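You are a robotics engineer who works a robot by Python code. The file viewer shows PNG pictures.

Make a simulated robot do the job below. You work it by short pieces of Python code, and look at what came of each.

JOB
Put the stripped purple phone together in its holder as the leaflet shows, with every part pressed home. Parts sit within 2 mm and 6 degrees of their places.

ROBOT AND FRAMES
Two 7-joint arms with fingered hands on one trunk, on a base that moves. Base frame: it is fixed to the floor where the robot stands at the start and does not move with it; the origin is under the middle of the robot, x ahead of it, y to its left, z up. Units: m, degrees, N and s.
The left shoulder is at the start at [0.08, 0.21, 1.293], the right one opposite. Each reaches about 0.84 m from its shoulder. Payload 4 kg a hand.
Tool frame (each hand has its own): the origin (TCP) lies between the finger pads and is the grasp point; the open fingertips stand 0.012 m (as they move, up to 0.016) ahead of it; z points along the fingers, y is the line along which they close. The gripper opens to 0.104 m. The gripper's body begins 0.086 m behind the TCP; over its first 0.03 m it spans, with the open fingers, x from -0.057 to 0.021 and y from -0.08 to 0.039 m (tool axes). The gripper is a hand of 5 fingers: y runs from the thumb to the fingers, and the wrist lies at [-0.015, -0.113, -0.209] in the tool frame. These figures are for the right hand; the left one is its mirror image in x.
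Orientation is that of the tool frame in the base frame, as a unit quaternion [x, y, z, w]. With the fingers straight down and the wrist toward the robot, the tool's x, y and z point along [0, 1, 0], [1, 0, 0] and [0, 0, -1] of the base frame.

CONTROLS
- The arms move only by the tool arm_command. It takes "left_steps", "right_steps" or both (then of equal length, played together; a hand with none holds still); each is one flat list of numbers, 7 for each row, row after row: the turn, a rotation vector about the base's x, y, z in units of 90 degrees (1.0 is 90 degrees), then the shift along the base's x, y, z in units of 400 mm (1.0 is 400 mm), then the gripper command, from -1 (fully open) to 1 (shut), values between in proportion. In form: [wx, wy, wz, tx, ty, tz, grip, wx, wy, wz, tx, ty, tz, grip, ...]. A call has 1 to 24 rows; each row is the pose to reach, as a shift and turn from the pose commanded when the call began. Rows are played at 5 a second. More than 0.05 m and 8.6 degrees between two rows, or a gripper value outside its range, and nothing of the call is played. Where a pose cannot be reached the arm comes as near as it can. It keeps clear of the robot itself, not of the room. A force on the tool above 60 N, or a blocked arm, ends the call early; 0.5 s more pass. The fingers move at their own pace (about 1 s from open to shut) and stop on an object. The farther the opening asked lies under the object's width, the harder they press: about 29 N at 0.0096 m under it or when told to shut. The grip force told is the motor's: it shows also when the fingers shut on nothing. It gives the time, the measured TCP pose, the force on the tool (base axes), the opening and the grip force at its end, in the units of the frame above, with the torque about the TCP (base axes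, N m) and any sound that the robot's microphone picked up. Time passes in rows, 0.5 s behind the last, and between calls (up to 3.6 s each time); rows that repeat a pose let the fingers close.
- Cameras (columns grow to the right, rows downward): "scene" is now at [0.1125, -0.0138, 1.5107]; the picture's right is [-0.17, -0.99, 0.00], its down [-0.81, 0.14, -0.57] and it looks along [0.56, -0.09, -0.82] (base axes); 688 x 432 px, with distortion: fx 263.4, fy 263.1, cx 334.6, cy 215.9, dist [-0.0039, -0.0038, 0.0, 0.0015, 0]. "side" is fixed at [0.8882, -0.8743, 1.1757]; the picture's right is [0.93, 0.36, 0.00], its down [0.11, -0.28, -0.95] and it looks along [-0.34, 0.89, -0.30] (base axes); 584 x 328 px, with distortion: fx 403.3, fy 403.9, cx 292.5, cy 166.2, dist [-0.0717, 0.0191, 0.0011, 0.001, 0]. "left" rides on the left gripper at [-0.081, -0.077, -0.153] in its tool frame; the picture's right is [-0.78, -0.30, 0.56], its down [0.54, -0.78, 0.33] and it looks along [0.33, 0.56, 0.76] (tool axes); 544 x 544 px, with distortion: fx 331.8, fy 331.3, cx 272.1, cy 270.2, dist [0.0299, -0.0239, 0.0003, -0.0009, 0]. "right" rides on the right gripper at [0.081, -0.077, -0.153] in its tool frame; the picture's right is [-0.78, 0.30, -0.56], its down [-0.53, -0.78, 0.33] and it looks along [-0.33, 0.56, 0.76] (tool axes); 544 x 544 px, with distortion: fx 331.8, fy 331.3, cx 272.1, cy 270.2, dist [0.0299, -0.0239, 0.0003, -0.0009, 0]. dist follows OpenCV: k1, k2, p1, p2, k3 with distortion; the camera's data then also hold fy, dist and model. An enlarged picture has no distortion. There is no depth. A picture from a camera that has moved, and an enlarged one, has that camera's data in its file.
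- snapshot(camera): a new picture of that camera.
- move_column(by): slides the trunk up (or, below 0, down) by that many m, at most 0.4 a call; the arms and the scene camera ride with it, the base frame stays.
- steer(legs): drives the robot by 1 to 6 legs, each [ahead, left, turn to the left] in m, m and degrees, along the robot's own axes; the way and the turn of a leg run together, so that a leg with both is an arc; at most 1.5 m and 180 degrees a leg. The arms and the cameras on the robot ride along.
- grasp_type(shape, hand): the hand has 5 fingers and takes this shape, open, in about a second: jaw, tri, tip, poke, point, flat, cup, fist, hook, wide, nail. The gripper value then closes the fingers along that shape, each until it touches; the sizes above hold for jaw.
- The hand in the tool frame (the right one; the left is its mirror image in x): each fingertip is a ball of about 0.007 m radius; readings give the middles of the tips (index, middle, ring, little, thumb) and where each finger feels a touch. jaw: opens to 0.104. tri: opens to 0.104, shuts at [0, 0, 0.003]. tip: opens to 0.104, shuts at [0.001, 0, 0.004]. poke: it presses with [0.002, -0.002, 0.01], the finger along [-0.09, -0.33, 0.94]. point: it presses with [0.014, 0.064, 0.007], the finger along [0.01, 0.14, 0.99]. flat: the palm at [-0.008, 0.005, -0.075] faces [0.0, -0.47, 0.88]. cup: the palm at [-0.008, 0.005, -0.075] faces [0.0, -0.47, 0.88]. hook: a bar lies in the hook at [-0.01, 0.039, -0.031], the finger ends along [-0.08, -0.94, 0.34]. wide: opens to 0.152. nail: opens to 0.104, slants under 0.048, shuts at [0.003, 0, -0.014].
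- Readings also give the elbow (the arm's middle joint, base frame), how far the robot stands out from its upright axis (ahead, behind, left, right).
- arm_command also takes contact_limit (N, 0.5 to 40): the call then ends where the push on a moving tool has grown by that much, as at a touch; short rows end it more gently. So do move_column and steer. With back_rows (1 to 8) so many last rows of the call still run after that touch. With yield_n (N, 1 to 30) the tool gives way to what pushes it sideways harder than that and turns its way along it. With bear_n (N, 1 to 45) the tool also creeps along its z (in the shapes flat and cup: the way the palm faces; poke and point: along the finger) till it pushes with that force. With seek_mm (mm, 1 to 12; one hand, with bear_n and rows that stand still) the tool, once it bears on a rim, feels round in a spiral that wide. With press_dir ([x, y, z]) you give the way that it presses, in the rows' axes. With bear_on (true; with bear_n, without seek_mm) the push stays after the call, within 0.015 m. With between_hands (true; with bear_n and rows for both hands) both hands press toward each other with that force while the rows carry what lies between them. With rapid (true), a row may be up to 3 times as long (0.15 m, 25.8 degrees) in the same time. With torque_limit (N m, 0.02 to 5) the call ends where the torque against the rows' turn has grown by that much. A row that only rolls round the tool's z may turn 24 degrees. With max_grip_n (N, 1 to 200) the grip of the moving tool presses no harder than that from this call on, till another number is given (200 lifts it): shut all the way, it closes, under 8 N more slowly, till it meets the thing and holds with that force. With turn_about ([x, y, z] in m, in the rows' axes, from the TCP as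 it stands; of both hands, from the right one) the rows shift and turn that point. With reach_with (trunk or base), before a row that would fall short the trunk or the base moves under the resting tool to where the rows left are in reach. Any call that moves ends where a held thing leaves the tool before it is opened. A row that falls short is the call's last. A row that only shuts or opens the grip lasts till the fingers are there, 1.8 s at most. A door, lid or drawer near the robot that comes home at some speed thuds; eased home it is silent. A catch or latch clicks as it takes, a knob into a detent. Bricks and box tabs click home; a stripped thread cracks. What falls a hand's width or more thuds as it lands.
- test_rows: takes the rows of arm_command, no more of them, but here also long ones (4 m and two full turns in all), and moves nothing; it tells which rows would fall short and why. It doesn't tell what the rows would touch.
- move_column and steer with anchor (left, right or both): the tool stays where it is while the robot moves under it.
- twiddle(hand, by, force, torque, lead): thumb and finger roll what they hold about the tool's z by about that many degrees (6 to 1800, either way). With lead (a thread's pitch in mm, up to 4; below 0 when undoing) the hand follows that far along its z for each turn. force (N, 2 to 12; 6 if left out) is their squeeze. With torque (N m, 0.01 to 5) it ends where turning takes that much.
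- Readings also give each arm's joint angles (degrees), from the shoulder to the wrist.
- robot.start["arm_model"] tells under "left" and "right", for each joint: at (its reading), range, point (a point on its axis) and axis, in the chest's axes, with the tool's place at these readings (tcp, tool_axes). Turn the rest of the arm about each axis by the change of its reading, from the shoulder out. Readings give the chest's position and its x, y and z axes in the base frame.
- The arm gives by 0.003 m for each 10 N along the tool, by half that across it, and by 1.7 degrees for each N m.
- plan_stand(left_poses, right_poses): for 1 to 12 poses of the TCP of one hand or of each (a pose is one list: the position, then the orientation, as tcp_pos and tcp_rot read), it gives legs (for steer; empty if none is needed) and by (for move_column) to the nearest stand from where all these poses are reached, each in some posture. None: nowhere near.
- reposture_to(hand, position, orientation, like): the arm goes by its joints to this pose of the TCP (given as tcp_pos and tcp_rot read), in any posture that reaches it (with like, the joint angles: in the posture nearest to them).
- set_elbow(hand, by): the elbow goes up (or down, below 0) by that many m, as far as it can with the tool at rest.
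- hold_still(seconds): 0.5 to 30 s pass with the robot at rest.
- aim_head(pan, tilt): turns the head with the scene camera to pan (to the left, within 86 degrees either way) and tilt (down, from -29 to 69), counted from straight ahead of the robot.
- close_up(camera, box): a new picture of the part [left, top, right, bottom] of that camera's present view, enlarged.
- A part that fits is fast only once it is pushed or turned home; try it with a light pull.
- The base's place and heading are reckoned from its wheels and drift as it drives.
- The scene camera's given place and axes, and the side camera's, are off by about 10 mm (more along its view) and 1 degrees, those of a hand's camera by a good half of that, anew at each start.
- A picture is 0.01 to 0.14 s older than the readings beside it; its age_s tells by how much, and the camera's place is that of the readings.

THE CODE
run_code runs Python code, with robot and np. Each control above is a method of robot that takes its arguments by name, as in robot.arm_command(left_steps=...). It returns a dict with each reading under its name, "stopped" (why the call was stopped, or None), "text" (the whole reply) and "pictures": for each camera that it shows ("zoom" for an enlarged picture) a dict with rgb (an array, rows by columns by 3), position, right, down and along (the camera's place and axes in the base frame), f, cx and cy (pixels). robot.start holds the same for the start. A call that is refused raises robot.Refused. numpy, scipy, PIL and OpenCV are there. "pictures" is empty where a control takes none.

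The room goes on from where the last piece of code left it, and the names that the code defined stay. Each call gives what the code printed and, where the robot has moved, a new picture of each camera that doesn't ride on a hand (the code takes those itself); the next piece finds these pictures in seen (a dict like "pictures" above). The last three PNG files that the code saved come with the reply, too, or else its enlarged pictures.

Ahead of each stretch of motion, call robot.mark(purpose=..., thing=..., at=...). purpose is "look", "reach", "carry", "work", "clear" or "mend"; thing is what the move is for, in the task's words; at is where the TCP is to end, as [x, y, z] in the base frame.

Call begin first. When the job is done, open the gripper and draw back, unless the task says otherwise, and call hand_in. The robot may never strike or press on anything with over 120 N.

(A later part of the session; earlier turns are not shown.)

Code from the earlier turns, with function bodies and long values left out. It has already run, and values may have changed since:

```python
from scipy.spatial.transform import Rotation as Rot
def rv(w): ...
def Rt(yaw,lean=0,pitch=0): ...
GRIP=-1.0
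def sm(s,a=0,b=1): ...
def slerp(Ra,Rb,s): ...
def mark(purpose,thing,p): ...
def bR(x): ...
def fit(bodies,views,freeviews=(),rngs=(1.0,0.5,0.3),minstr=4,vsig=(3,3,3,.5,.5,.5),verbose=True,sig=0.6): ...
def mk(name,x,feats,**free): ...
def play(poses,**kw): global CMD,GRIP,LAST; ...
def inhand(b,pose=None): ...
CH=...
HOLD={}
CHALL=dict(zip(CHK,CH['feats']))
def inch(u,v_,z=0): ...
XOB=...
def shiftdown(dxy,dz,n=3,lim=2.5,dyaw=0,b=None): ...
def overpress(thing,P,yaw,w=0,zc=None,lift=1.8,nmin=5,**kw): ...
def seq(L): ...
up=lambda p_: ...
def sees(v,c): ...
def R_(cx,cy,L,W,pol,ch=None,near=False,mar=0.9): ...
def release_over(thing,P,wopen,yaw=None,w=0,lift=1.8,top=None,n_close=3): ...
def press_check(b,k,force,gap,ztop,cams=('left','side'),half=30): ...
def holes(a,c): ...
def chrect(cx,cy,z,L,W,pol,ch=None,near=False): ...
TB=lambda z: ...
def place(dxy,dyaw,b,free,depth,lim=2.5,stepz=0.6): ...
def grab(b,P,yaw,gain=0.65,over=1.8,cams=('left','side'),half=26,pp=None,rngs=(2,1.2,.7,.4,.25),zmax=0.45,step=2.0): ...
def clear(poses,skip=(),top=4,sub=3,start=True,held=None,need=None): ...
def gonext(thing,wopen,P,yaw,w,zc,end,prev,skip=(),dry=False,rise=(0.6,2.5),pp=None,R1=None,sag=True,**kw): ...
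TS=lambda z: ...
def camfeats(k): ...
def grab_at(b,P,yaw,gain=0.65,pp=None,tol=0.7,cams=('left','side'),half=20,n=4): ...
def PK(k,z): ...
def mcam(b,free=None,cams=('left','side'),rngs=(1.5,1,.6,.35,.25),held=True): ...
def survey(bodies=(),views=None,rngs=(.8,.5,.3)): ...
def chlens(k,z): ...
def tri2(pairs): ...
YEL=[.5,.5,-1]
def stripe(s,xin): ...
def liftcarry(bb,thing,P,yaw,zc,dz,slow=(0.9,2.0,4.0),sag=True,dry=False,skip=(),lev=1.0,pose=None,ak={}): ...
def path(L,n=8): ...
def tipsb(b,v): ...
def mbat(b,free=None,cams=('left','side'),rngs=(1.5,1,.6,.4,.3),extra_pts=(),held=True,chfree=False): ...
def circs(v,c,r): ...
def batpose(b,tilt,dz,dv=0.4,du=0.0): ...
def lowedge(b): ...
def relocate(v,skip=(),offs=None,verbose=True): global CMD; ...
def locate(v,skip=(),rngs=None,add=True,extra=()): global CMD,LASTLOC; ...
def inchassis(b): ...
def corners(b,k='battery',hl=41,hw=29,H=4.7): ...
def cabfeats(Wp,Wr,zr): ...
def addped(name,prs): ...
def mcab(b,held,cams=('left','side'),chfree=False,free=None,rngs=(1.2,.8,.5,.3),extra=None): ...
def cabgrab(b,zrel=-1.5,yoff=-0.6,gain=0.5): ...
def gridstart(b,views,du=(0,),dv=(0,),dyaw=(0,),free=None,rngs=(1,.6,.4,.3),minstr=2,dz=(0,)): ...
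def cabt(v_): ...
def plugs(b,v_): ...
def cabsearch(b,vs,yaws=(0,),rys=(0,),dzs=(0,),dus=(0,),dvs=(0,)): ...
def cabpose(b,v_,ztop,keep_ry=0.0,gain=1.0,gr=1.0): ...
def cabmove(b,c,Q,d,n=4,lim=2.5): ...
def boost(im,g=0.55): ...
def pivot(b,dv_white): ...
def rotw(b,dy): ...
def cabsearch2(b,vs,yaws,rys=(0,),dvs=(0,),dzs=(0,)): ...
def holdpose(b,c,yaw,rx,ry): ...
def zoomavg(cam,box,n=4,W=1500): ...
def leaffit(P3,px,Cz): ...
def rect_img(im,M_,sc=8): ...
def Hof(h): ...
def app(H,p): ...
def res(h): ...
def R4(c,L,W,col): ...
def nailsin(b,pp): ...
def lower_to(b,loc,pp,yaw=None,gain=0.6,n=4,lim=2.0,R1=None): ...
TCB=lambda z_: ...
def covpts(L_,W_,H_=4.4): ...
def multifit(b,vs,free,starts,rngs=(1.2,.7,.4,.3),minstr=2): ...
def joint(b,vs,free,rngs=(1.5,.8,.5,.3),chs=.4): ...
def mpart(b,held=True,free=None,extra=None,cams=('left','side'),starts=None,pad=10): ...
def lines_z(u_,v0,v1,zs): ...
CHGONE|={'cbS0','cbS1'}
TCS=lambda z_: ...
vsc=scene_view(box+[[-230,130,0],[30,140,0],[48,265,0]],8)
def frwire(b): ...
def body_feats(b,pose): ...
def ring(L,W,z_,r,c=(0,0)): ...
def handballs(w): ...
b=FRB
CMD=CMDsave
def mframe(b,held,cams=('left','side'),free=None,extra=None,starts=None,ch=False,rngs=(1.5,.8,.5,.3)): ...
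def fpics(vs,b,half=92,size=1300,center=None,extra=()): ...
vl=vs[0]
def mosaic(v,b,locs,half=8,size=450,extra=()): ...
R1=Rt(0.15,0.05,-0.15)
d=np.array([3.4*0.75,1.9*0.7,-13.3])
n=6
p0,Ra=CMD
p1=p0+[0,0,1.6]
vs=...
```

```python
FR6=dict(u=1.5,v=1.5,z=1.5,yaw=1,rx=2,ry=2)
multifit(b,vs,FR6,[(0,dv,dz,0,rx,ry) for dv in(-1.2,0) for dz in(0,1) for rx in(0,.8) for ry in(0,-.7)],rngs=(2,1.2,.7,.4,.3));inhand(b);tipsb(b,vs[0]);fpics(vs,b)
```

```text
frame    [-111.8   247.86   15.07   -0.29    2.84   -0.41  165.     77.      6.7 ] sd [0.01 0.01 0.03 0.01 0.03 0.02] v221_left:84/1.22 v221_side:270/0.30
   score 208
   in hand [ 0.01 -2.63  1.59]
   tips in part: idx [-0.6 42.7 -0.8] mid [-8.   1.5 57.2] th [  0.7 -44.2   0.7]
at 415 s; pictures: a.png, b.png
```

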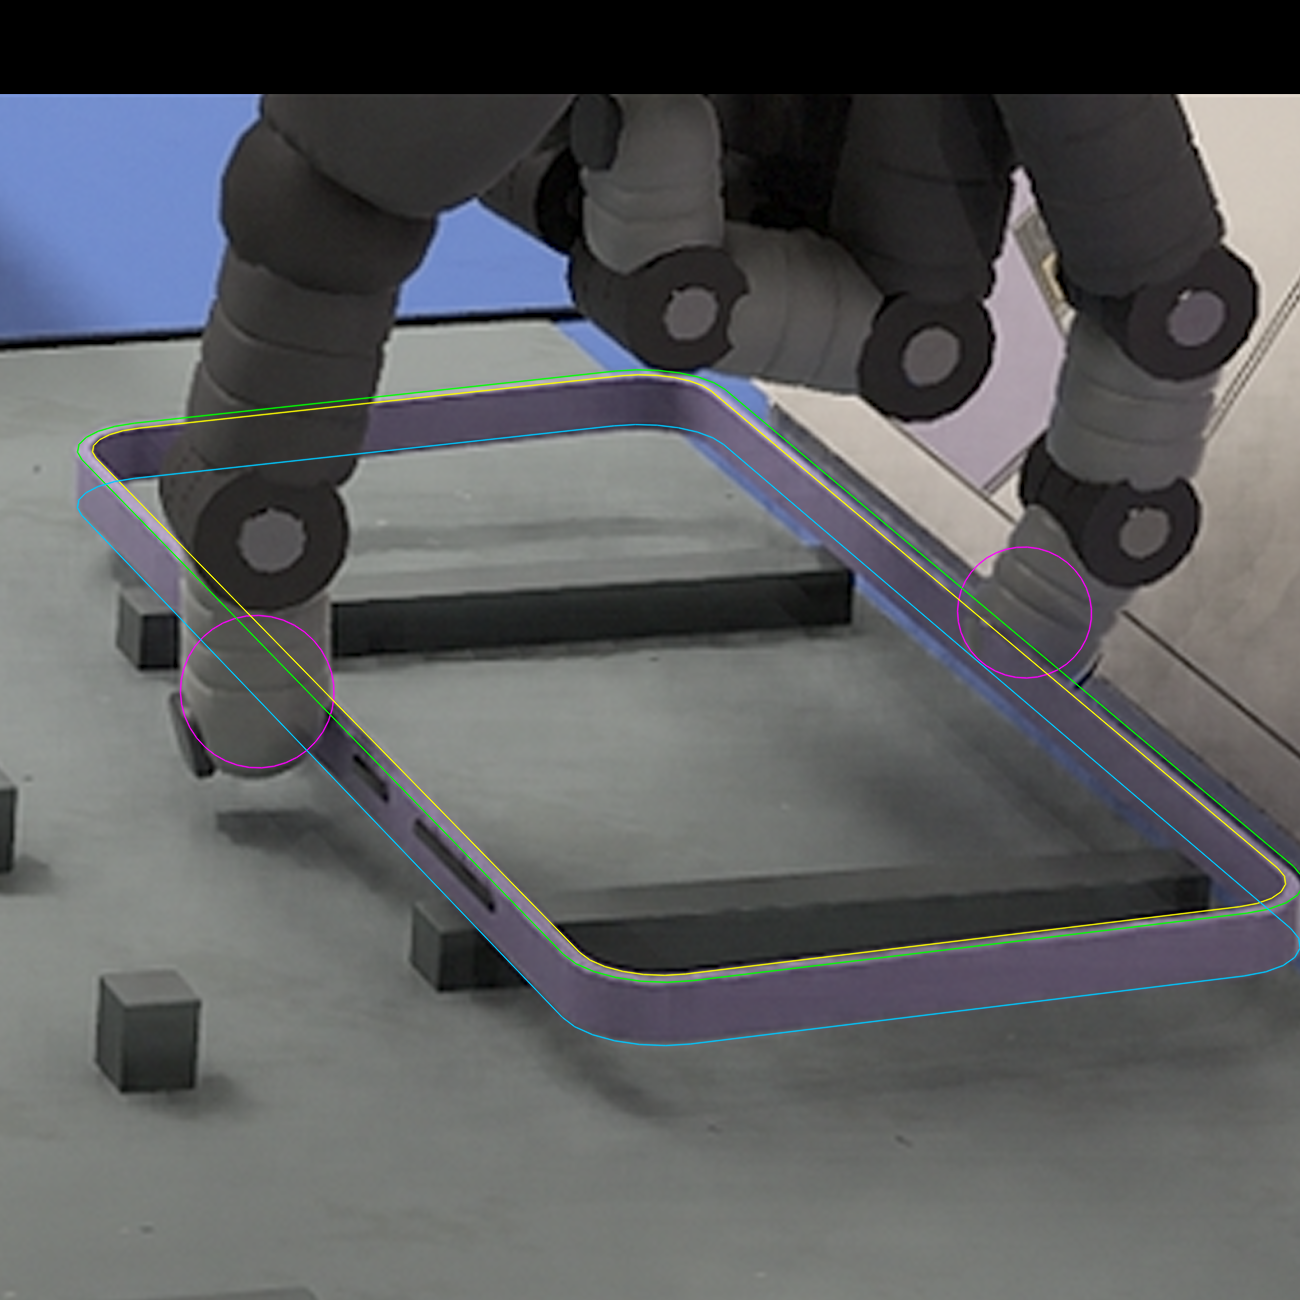

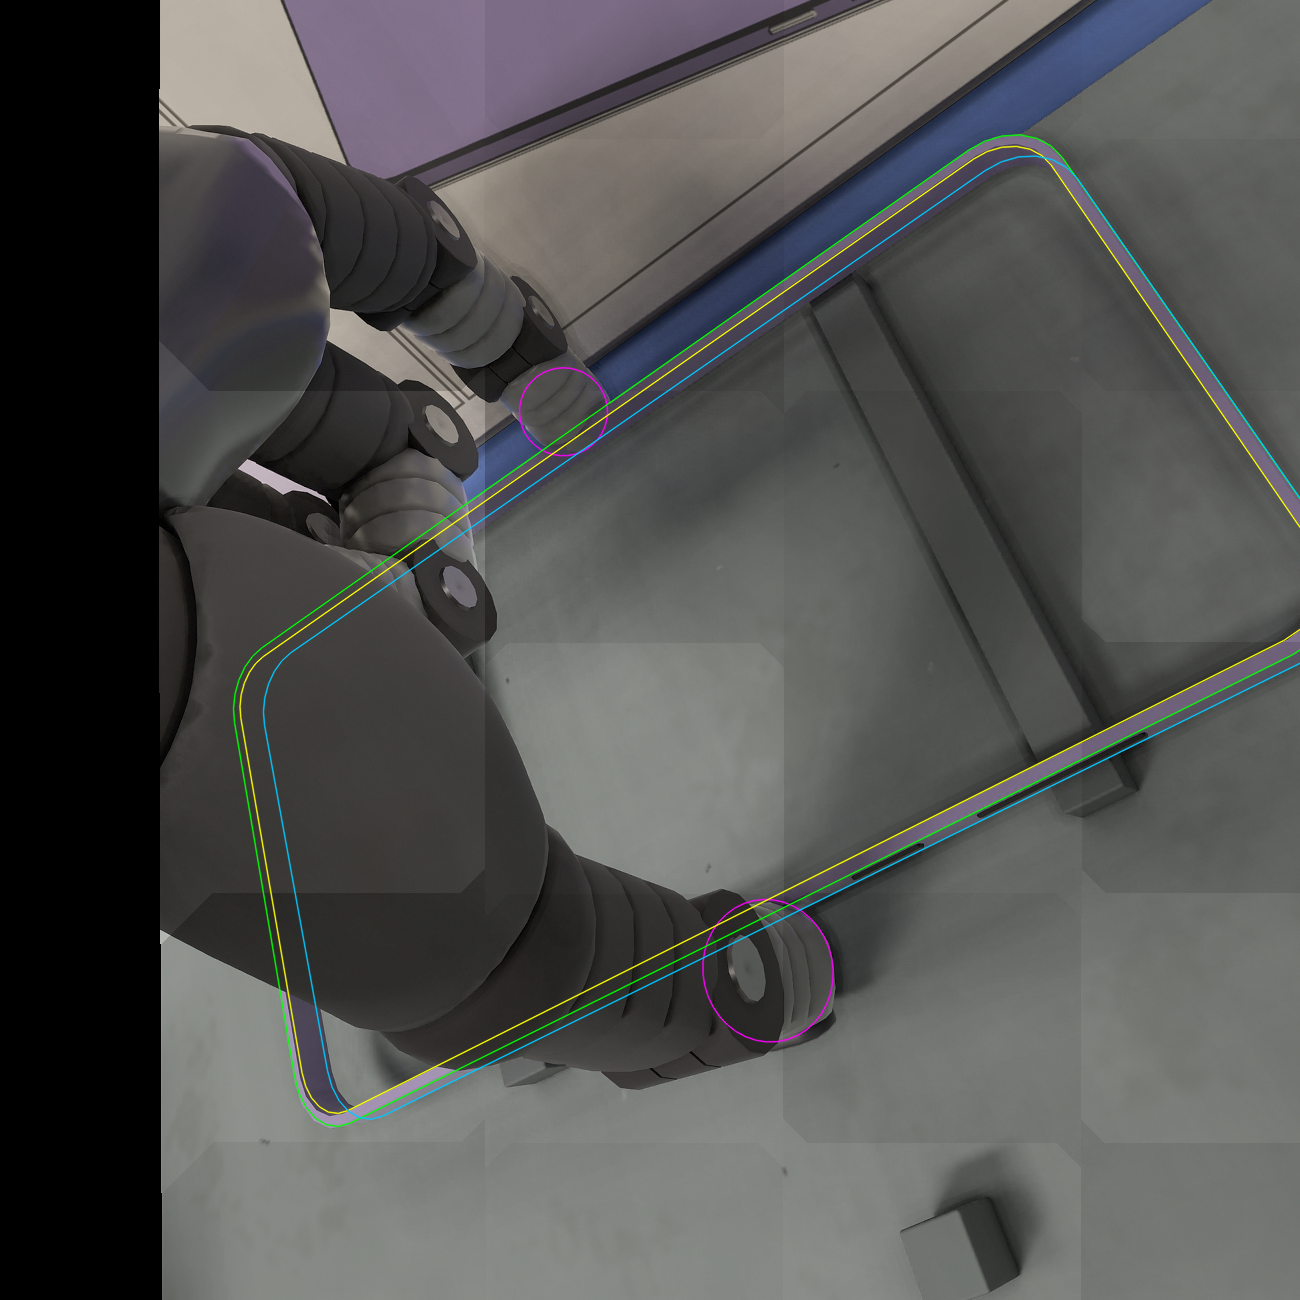

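```python
for k in ('frameN','frameF','frameL','frameR'): XOB.pop(k)
b['wgrip']=76
s_=np.linspace(-.5,.5,30);b['pts']=np.array([[a*165,sg*38.5,-6.7] for a in s_ for sg in(-1,1)]+[[sg*82.5,a*77,-6.7] for a in s_[::2] for sg in(-1,1)])
p0,Ra=CMD
mark('carry','purple frame',holdpose(b,inch(0,0,27.7),0,0,0)[0])
play([(p0+[0,-y_,z_],Ra,GRIP) for y_,z_ in ((0,1.2),(0,3),(0.5,6),(2,10),(5,15))])
vs=mframe(b,True,free=FR6,starts=[(0,dv,dz,0,0,ry) for dv in(-.7,.7) for dz in(-1,0) for ry in(-2,0,2)]);fpics(vs,b)
```

```text
t=416.8 stop: None | tcp [-111.45  246.06   33.45] ang [ 0.28  0.06 -0.01] F [ 0.5 -0.6  0.1] w 74.6 gf 5.1 idx [ 0.2 40.1  0.3] th [ -0.3 -46.8   3. ]
   > left_touch: [[-0.0006, 0.0363, 0.0016], -, -, -, [0.0003, -0.0414, 0.0032]]
   > left joints allow a turn about the tool's z of: [80.0, -100.0]
    err [0.34 0.57 1.79] [-0.04 -0.17  0.04]
   true tcp [-111.61  245.9    31.76] [ 0.26  0.24 -0.2 ] read-true [0.16 0.15 1.7 ] chassis [ 0.72  0.29 21.85 -0.06] score 338
frame    [-111.64  243.14   30.64   -0.26    2.59   -0.65  165.     77.      6.7 ] sd [0.01 0.01 0.02 0.01 0.03 0.02] v222_left:104/0.58 v222_side:274/0.20
   score 246
   in hand [ 0.03 -2.76  1.13]
   tips in part: idx [-0.6 42.8 -1.3] mid [-8.3  2.2 57.8] th [  0.7 -44.1   0.3]
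at 417 s; pictures: scene, side, a.png, b.png
```

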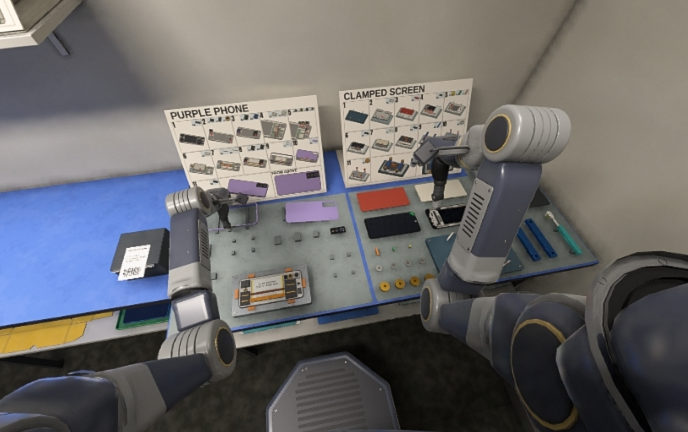

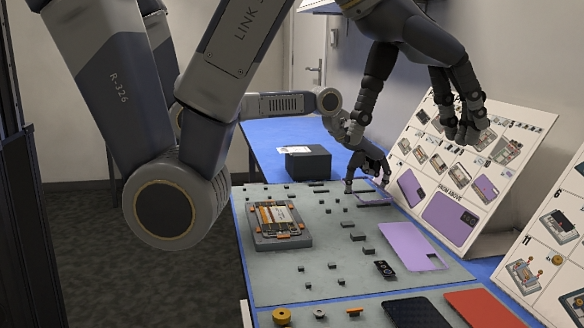

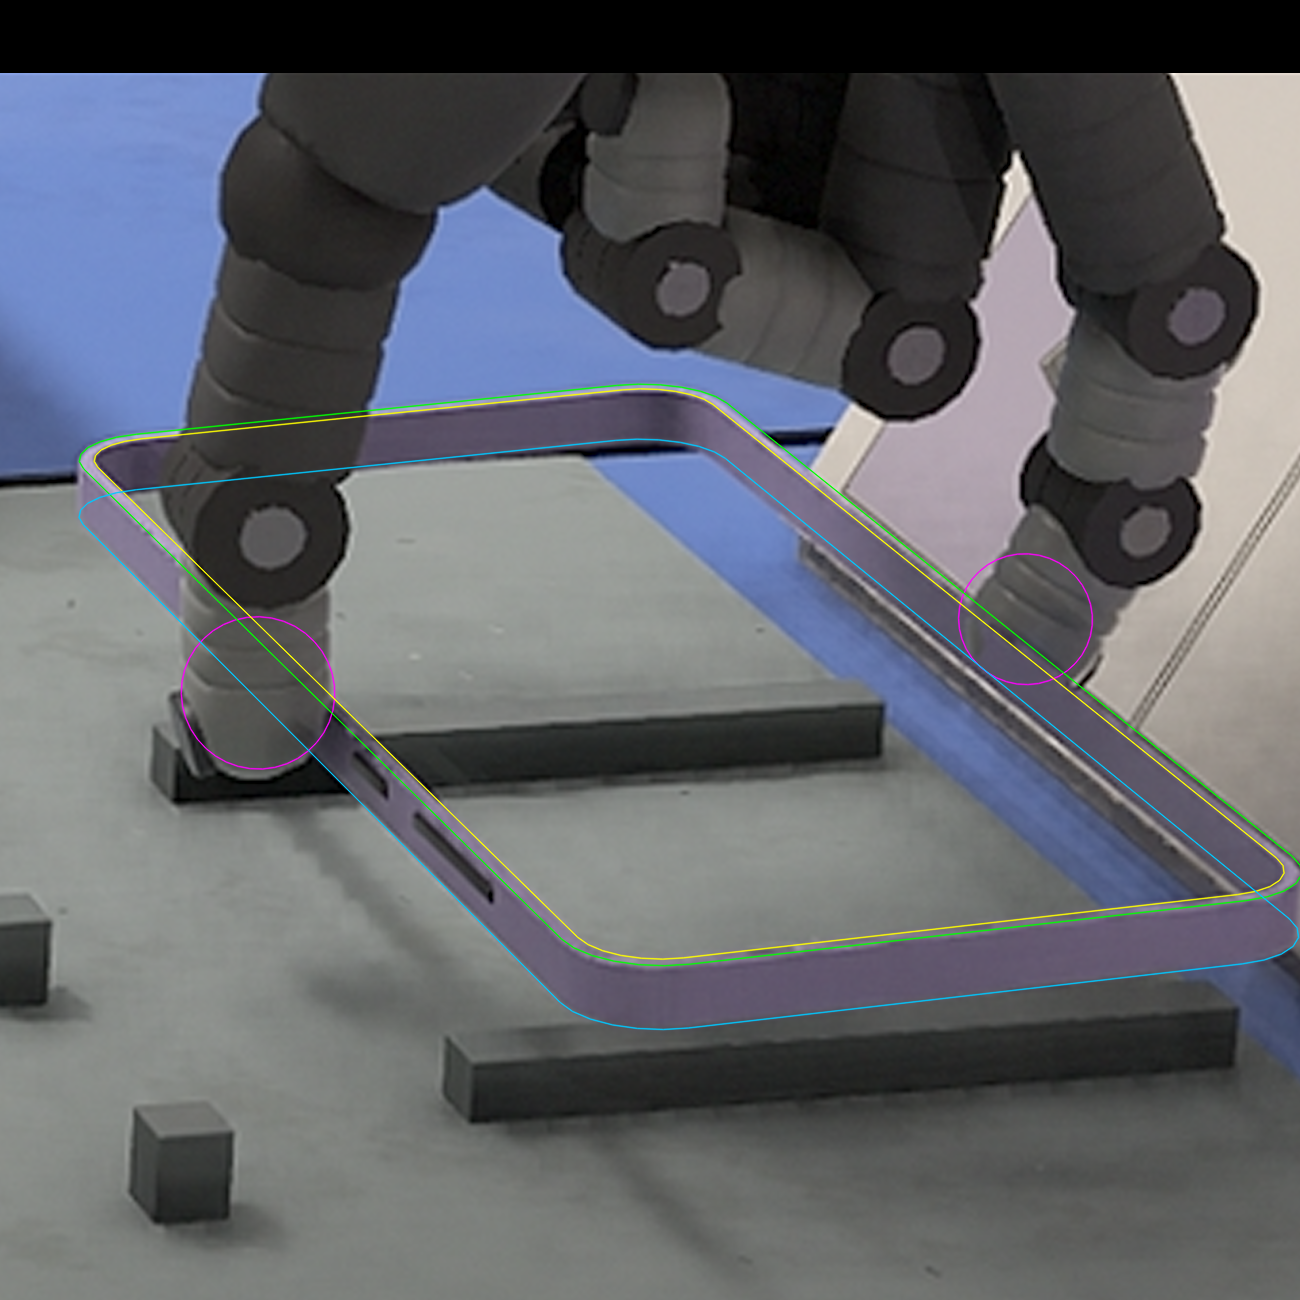

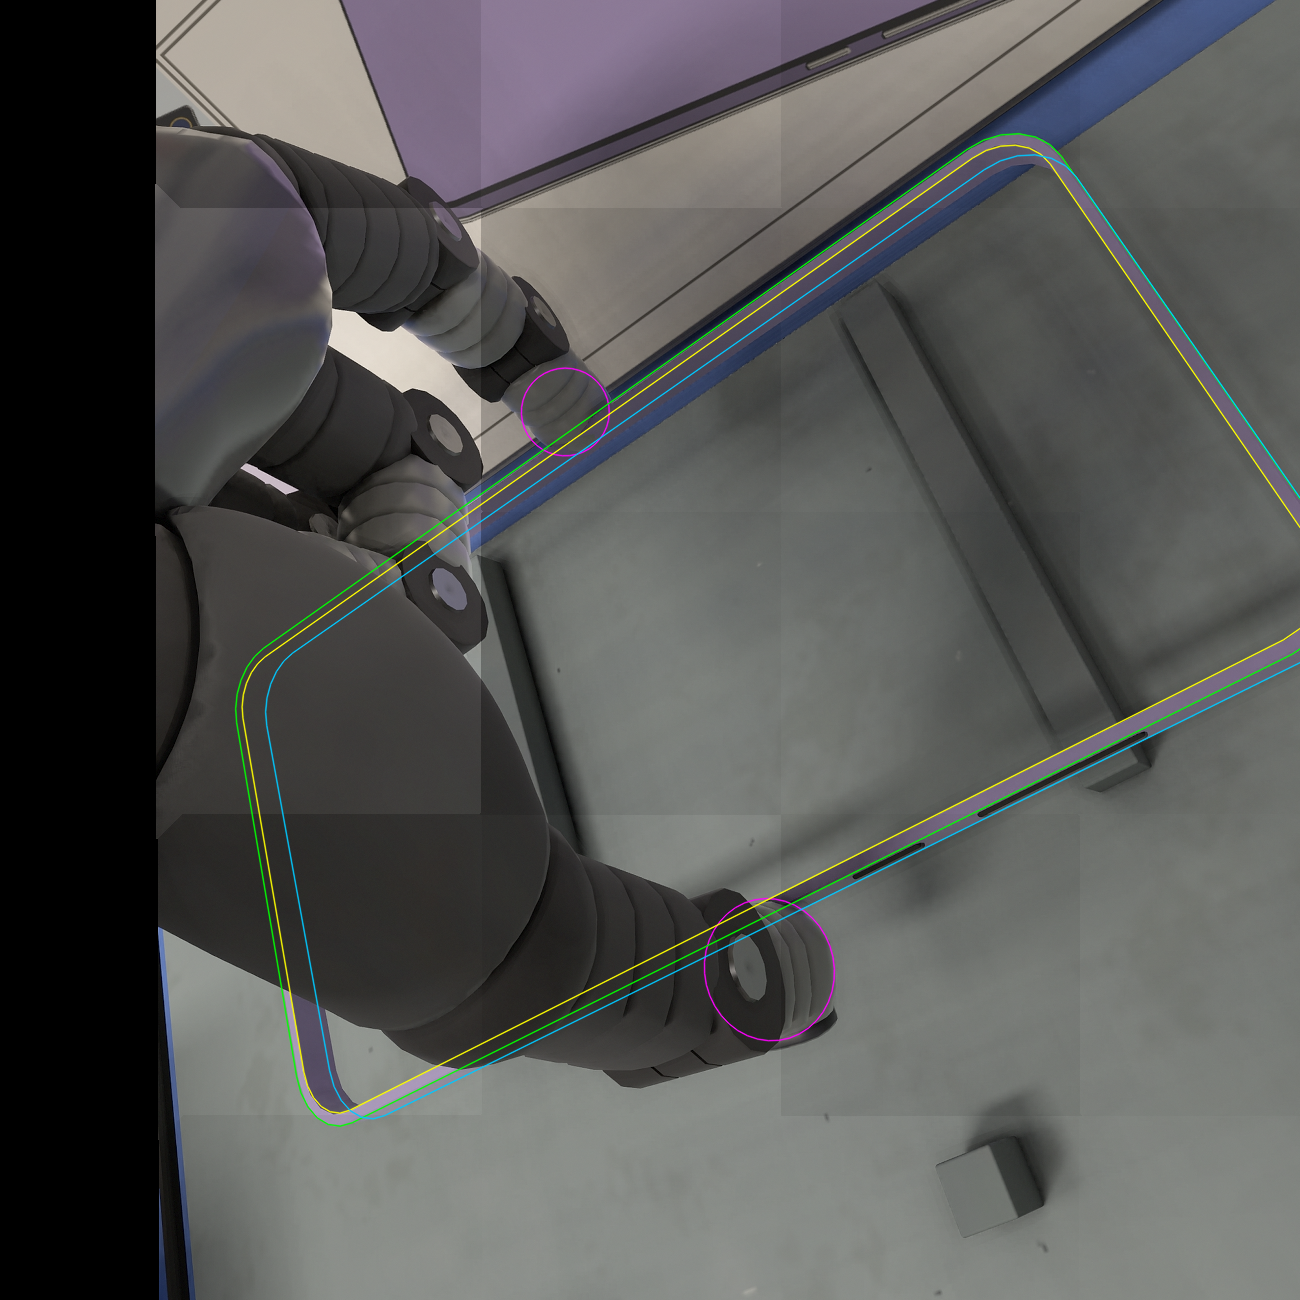

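```python
CHGONE-={'cbS0','cbS1'}
for s_,k in((-1,'csS0'),(1,'csS1')): CHALL[k]=('rect',dict(c=np.array([-65,-16.5+s_*7.0,5.0]),L=16.,W=2.05,pol=1,ch=YEL,mar=0.5,step=0.9))
pts=[inch(u_,v_,22) for u_ in(-92,100) for v_ in(-54,54)]
pose=holdpose(b,inch(-0.3,0,37.5),CH['x'][3],0,0)
liftcarry(b,'purple frame',None,0,zc=47,dz=9.8,slow=(),sag=False,pose=pose,ak=dict(a=0.05,b=0.88,up=0.35,dn=0.78,nmin=12))
vs=mframe(b,True,free=FR6,starts=[(0,dv,dz,0,0,ry) for dv in(-.7,.7) for dz in(-1,0) for ry in(-1.5,0,1.5)],ch=True);fpics(vs,b)
```

```text
to [ 0.45  3.1  38.5 ] [ 0.4  0.9 -2.8]
  clear: covBP 4.9(part@12.0), covSP 6.0(part@12.0), chassis 6.3(idx@12.0), plate 6.3(idx@12.0), speakerP 7.4(part@12.0), cam1P 7.6(part@12.0)  n=13
t=419.8 stop: None | tcp [ 1.07  3.25 40.85] ang [ 0.11  0.67 -2.29] F [ 0.   0.6 -0.5] w 74.6 gf 5.5 idx [ 0.2 40.1  0.3] th [ -0.3 -46.8   3. ]
   > left_touch: [[0.0003, 0.0357, 0.0006], -, -, -, [-0.0005, -0.0417, 0.0034]]
   > left joints allow a turn about the tool's z of: [120.0, -80.0]
    err [0.63 0.15 2.36] [ 0.5  -0.24 -0.34]
   true tcp [ 1.64  3.59 41.35] [ 0.15  0.74 -2.28] read-true [-0.57 -0.34 -0.5 ] chassis [ 0.32  0.38 21.85 -0.07] score 1107
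frame    [  1.63   0.8   40.27  -0.37   0.54  -0.15 165.    77.     6.7 ] sd [0.01 0.01 0.02 0.01 0.03 0.02] v223_left:156/0.55 v223_side:270/0.17
   score 279
   in hand [ 0.   -2.74  1.19]
   tips in part: idx [-0.6 42.8 -1.2] mid [-8.3  2.2 57.9] th [  0.7 -44.1   0.4]
   in chassis [ 1.31  0.42 40.27] yaw -0.30 rx 0.54 ry -0.15
at 420 s; pictures: scene, side, a.png, b.png
```

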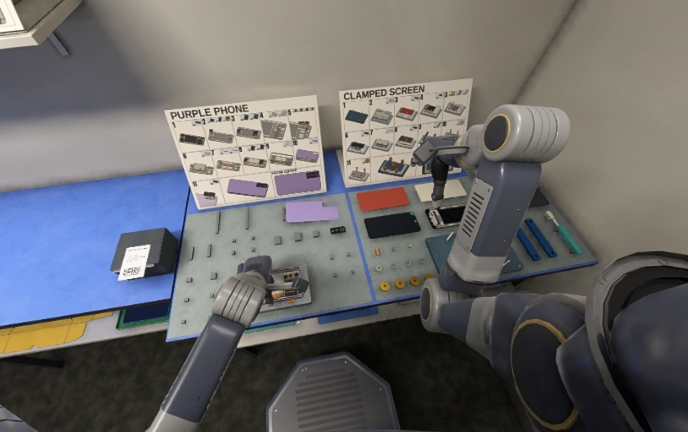

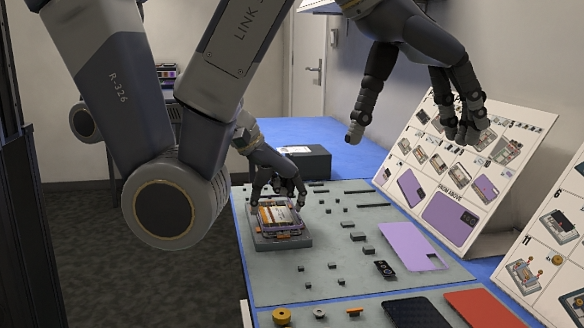

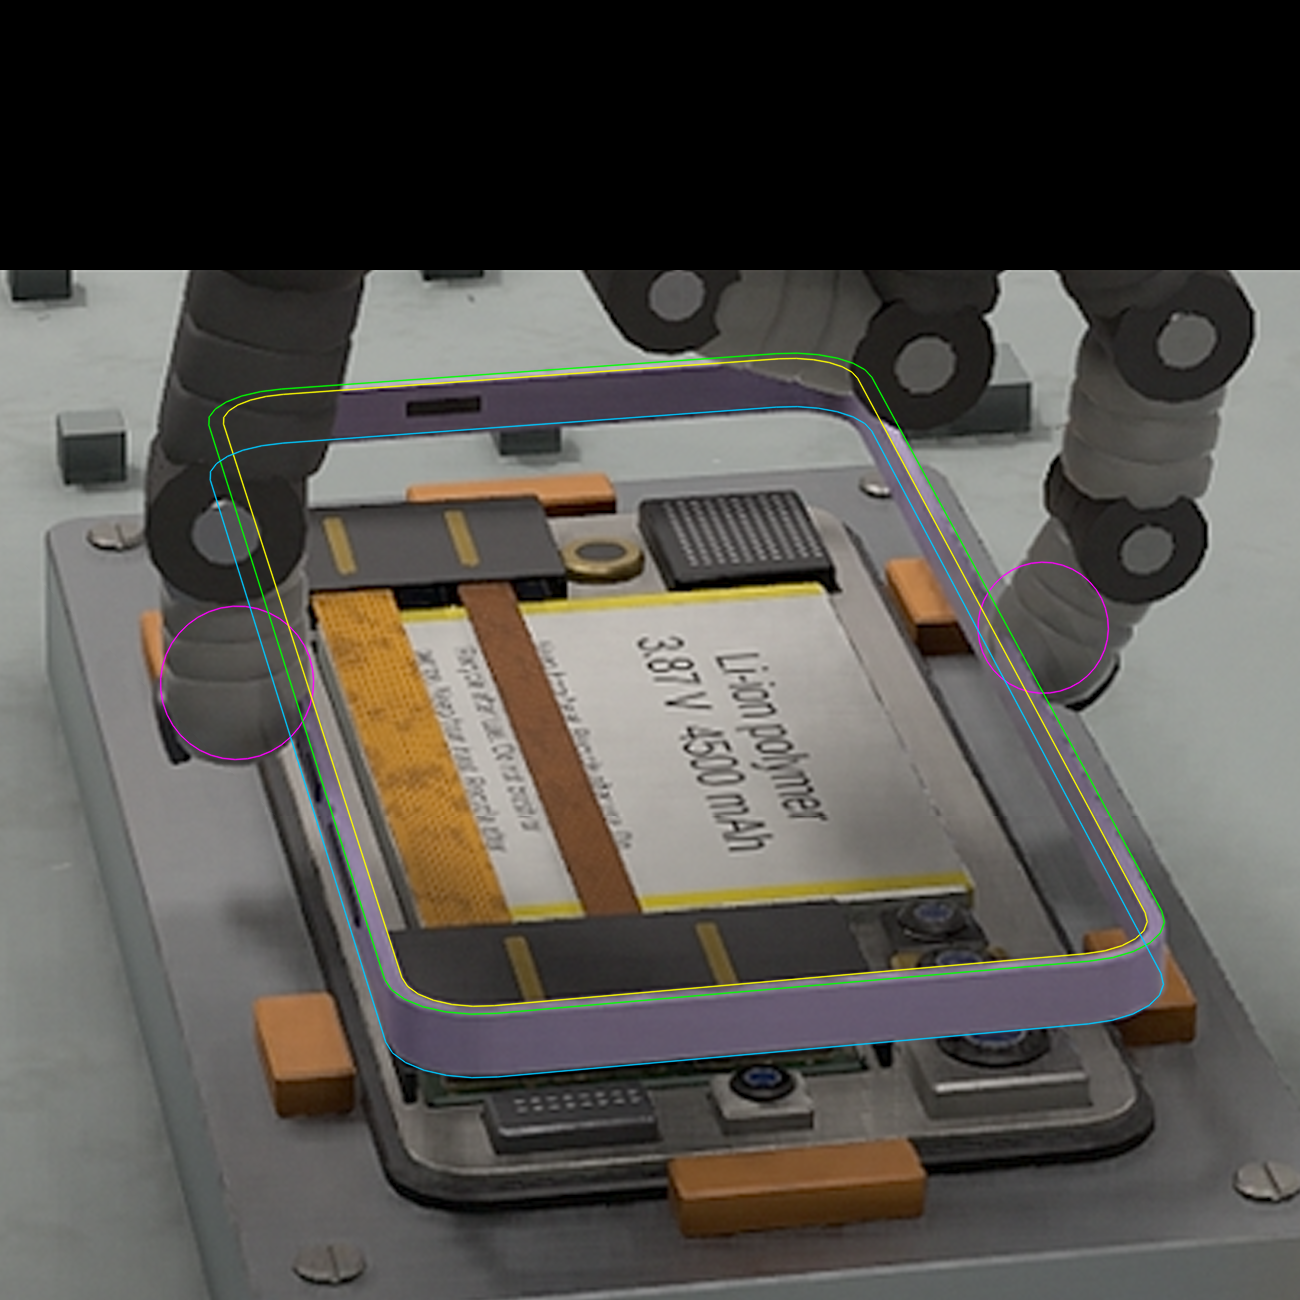

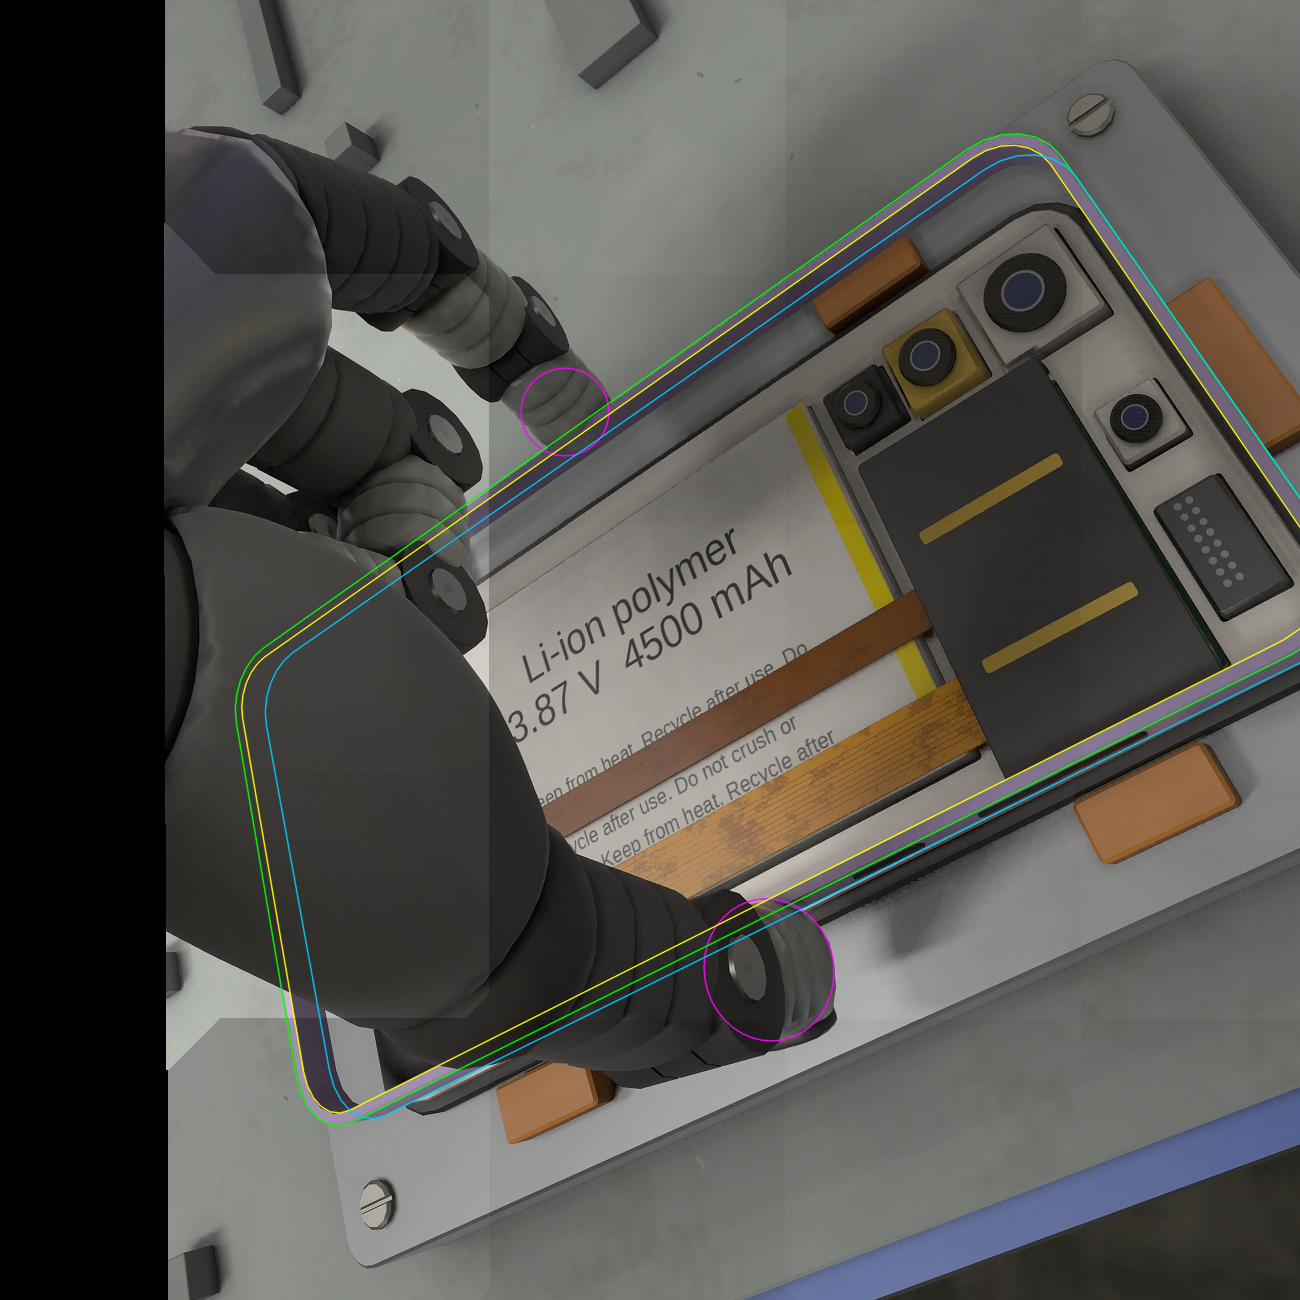

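```python
def chcheck(vs):
    c0=list(CH['x'])
    groups={'rim':['rim'],'lens':[k for k in CHALL if k.startswith(('lb_','lw_'))],'bat':['batS'],'rib':['ribB','ribO'],'covB':['cbS0','cbS1'],'covS':['csS0','csS1']}
    for g,ks in groups.items():
        for vv_ in (vs[:1],vs[1:2]):
            t=mk(g,c0,[CHALL[k] for k in ks if k in CHALL],u=.5,v=.5,**({'yaw':.2} if g in('rim','rib') else {}))
            try:
                s=fit([t],vv_,rngs=(.8,.5,.3),minstr=2,verbose=False);print(g,vv_[0]['cam'],np.round(t['x'][:4],2),len(s.fun),np.round(np.median(abs(s.fun)),2),end=' | ')
            except Exception as e: print(g,'-',end=' | ')
        print()
chcheck(vs)
for k,h_ in HOLD.items():
    t=dict(h_,free=dict(u=.3,v=.3));t['x']=list(h_['x'])
    try: s=fit([t],vs[:1],rngs=(.6,.3),minstr=2,verbose=False);print(k,np.round(np.array(t['x'][:2])-h_['x'][:2],2),len(s.fun))
    except Exception: pass
```

```text
rim left [ 0.23  0.38 21.85 -0.08] 171 0.24 | rim side [ 1.04  0.32 21.85 -0.06] 205 0.2 | 
lens left [ 0.31  0.3  21.85 -0.07] 258 0.7 | lens side [ 0.55  0.3  21.85 -0.07] 100 0.2 | 
bat left [ 0.32  0.38 21.85 -0.07] 29 0.17 | bat side [ 0.44  0.38 21.85 -0.07] 58 0.53 | 
rib left [ 0.32  0.39 21.85 -0.01] 119 0.3 | rib side [ 0.32  0.45 21.85 -0.02] 162 0.17 | 
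covB left [ 0.37  0.6  21.85 -0.07] 106 0.99 | covB side [ 0.36  0.67 21.85 -0.07] 76 0.17 | 
covS - | covS side [ 0.67  0.08 21.85 -0.07] 78 0.23 | 
c2 [-0.16 -0.  ] 11
c3 [-0.16  0.2 ] 28
c4 [-0.22  0.22] 36
c6 [0.03 0.13] 46
plate [ 0.   -0.01] 115
at 420 s; pictures: none, as the robot has not moved
```

```python
def steer_to(b,T,gain=0.7,gr=0.8,n=5,lim=2.5,lat=0.5):
    x=np.array(b['x']);c=x[:3];T=np.array(T,float);Q=rv(Rot.from_matrix(bR(T)@bR(x).T).as_rotvec(degrees=True)*gr);d=T[:3]-c;d[:2]*=gain
    p0,Ra=CMD;rvec=Rot.from_matrix(Q).as_rotvec(degrees=True);print('  cmd',np.round(d,2),np.round(rvec,2));ps_=[]
    for i in range(1,n+1):
        e=min(1,i/n/lat);Qi=rv(rvec*e);ps_.append((c+Qi@(p0-c)+np.r_[d[:2]*e,d[2]*sm(i/n)],Qi@Ra,GRIP))
    return play(ps_,contact_limit=lim)
FT=[0.05,0.25,31.2,-0.05,0,0]
steer_to(b,FT,gain=0.75,n=5)
FST=[(0,dv,dz,0,0,0) for dv in(-.4,.4) for dz in(-.6,.6)]+[(0,0,0,0,0,0)]
vs=mframe(b,True,free=FR6,starts=FST,ch=True);fpics(vs,b)
```

```text
cmd [-1.18 -0.41 -9.07] [-0.43  0.13  0.26]
t=421.0 stop: None | tcp [ 0.36  2.89 30.45] ang [ 0.11  0.86 -2.91] F [-0.5 -0.7  0. ] w 74.6 gf 4.9 idx [ 0.2 40.1  0.3] th [ -0.3 -46.8   3. ]
   > left_touch: [[0.0002, 0.0365, 0.0013], -, -, -, [0.0002, -0.0413, 0.0027]]
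   > left joints allow a turn about the tool's z of: [120.0, -80.0]
    err [-0.09 -0.29 -1.81] [-0.19 -0.   -0.29]
   true tcp [ 0.53  3.23 31.34] [ 0.14  0.85 -2.87] read-true [-0.18 -0.33 -0.89] chassis [ 0.31  0.38 21.85 -0.07] score 1112
frame    [  0.52   0.43  30.29  -0.38  -0.13  -0.07 165.    77.     6.7 ] sd [0.01 0.01 0.02 0.01 0.03 0.02] v224_left:144/0.50 v224_side:250/0.18
   score 260
   in hand [ 0.   -2.74  1.19]
   tips in part: idx [-0.6 42.8 -1.2] mid [-8.3  2.1 57.9] th [  0.7 -44.1   0.3]
   in chassis [ 0.21  0.05 30.29] yaw -0.30 rx -0.13 ry -0.07
at 421 s; pictures: scene, side, a.png, b.png
```

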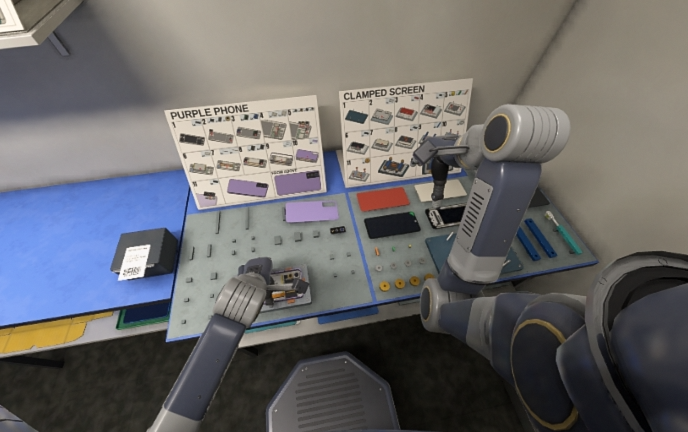

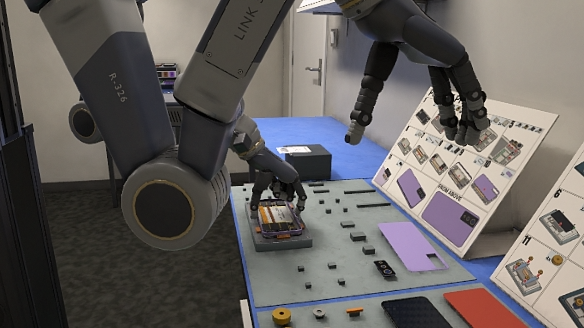

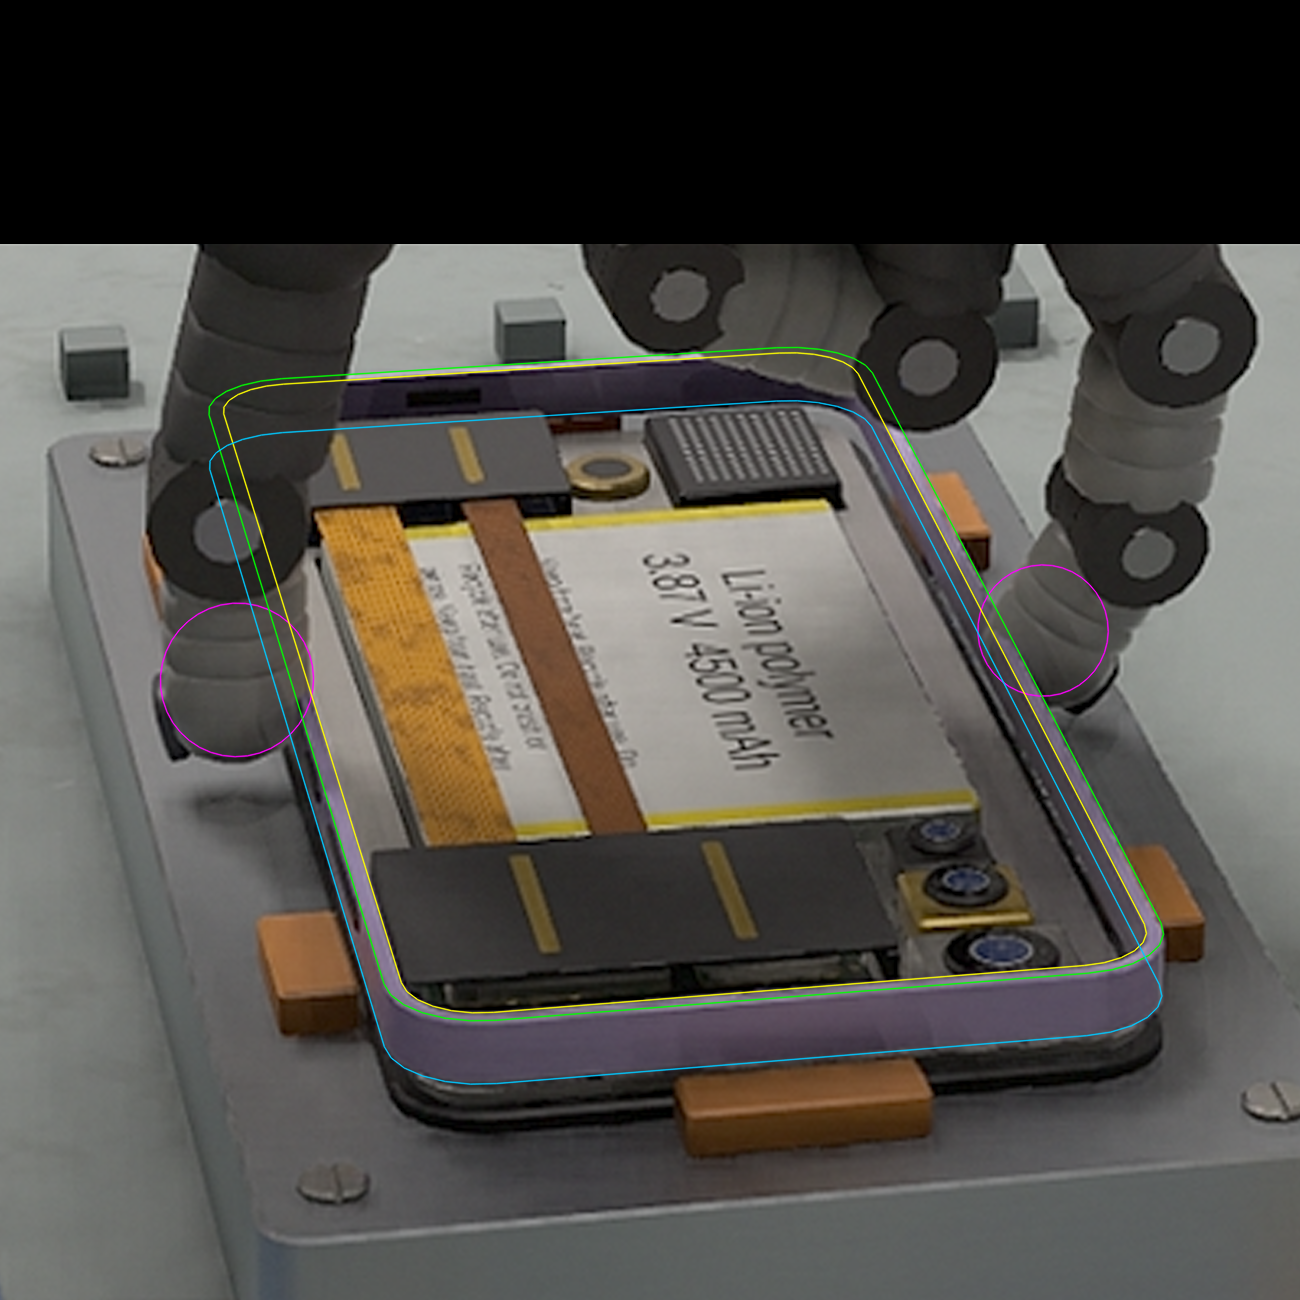

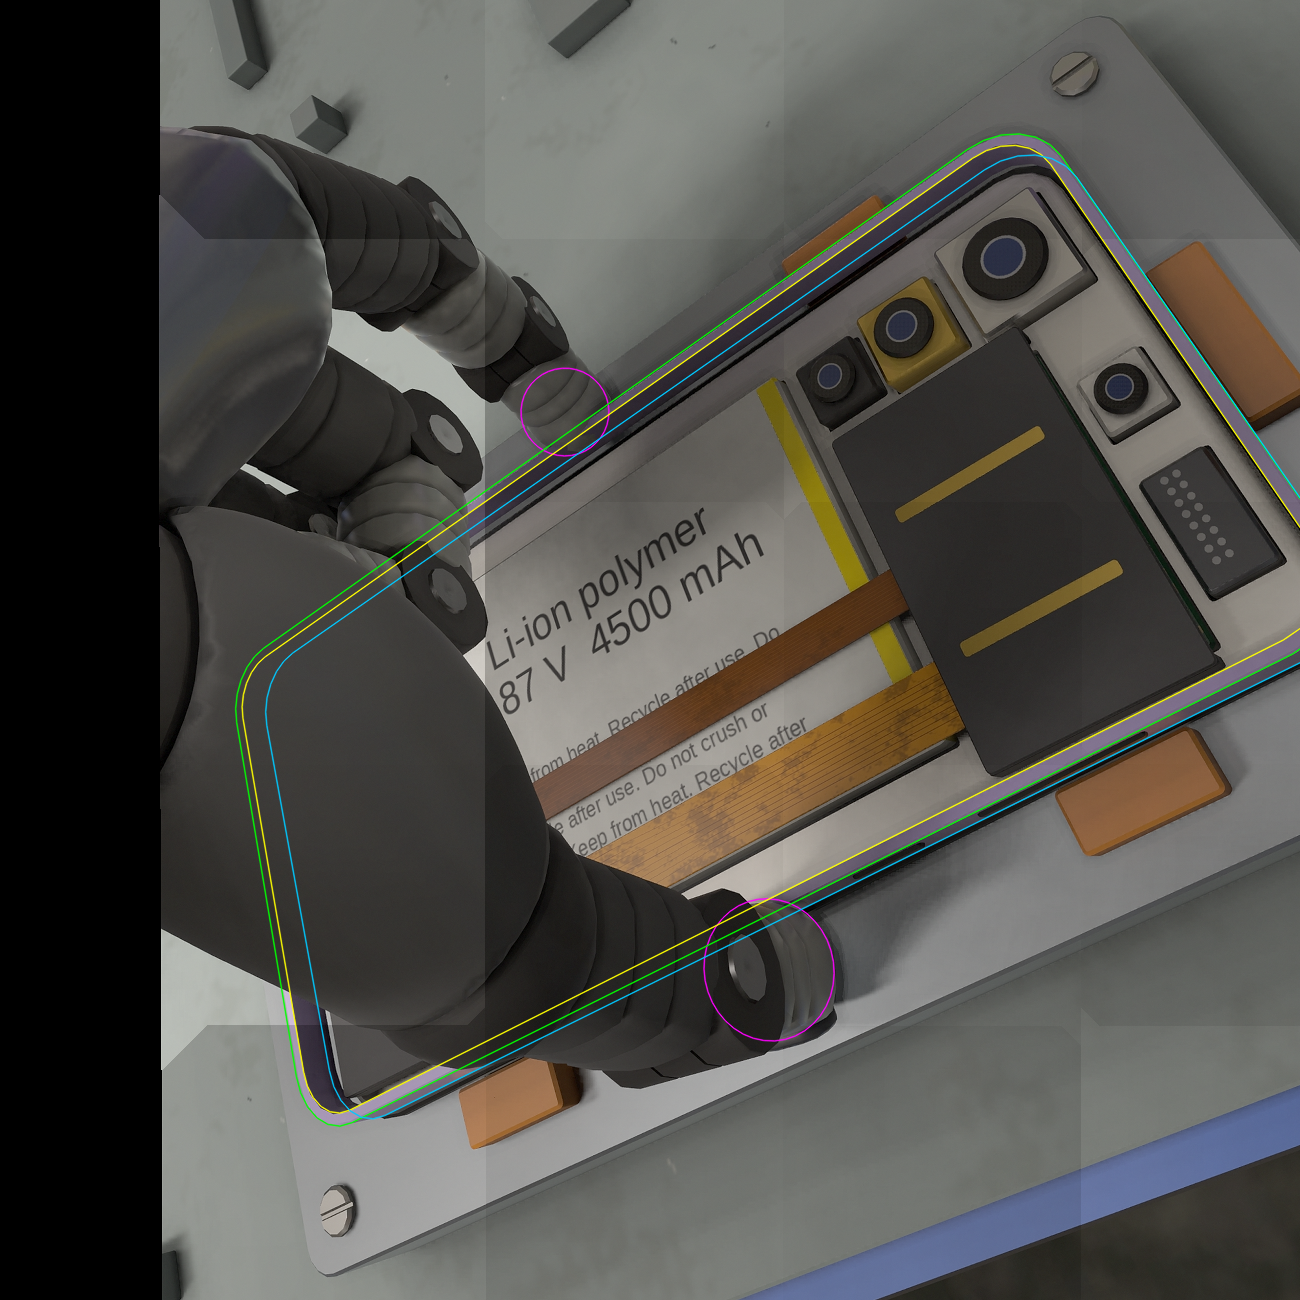

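```python
import inspect
print(FR6,FST)
vs=mframe(b,True,free=FR6,starts=FST,ch=True);fpics(vs,b)
```

```text
{'u': 1.5, 'v': 1.5, 'z': 1.5, 'yaw': 1, 'rx': 2, 'ry': 2} [(0, -0.4, -0.6, 0, 0, 0), (0, -0.4, 0.6, 0, 0, 0), (0, 0.4, -0.6, 0, 0, 0), (0, 0.4, 0.6, 0, 0, 0), (0, 0, 0, 0, 0, 0)]
   true tcp [ 0.53  3.23 31.31] [ 0.14  0.85 -2.87] read-true [-0.17 -0.33 -0.85] chassis [ 0.31  0.39 21.85 -0.08] score 1082
frame    [  0.51   0.43  30.31  -0.39  -0.13  -0.08 165.    77.     6.7 ] sd [0.01 0.01 0.02 0.01 0.03 0.02] v225_left:148/0.50 v225_side:244/0.19
   score 261
   in hand [ 0.01 -2.75  1.14]
   tips in part: idx [-0.6 42.8 -1.2] mid [-8.3  2.1 57.8] th [  0.7 -44.1   0.2]
   in chassis [ 0.2   0.03 30.31] yaw -0.32 rx -0.13 ry -0.08
at 421 s; pictures: a.png, b.png
```

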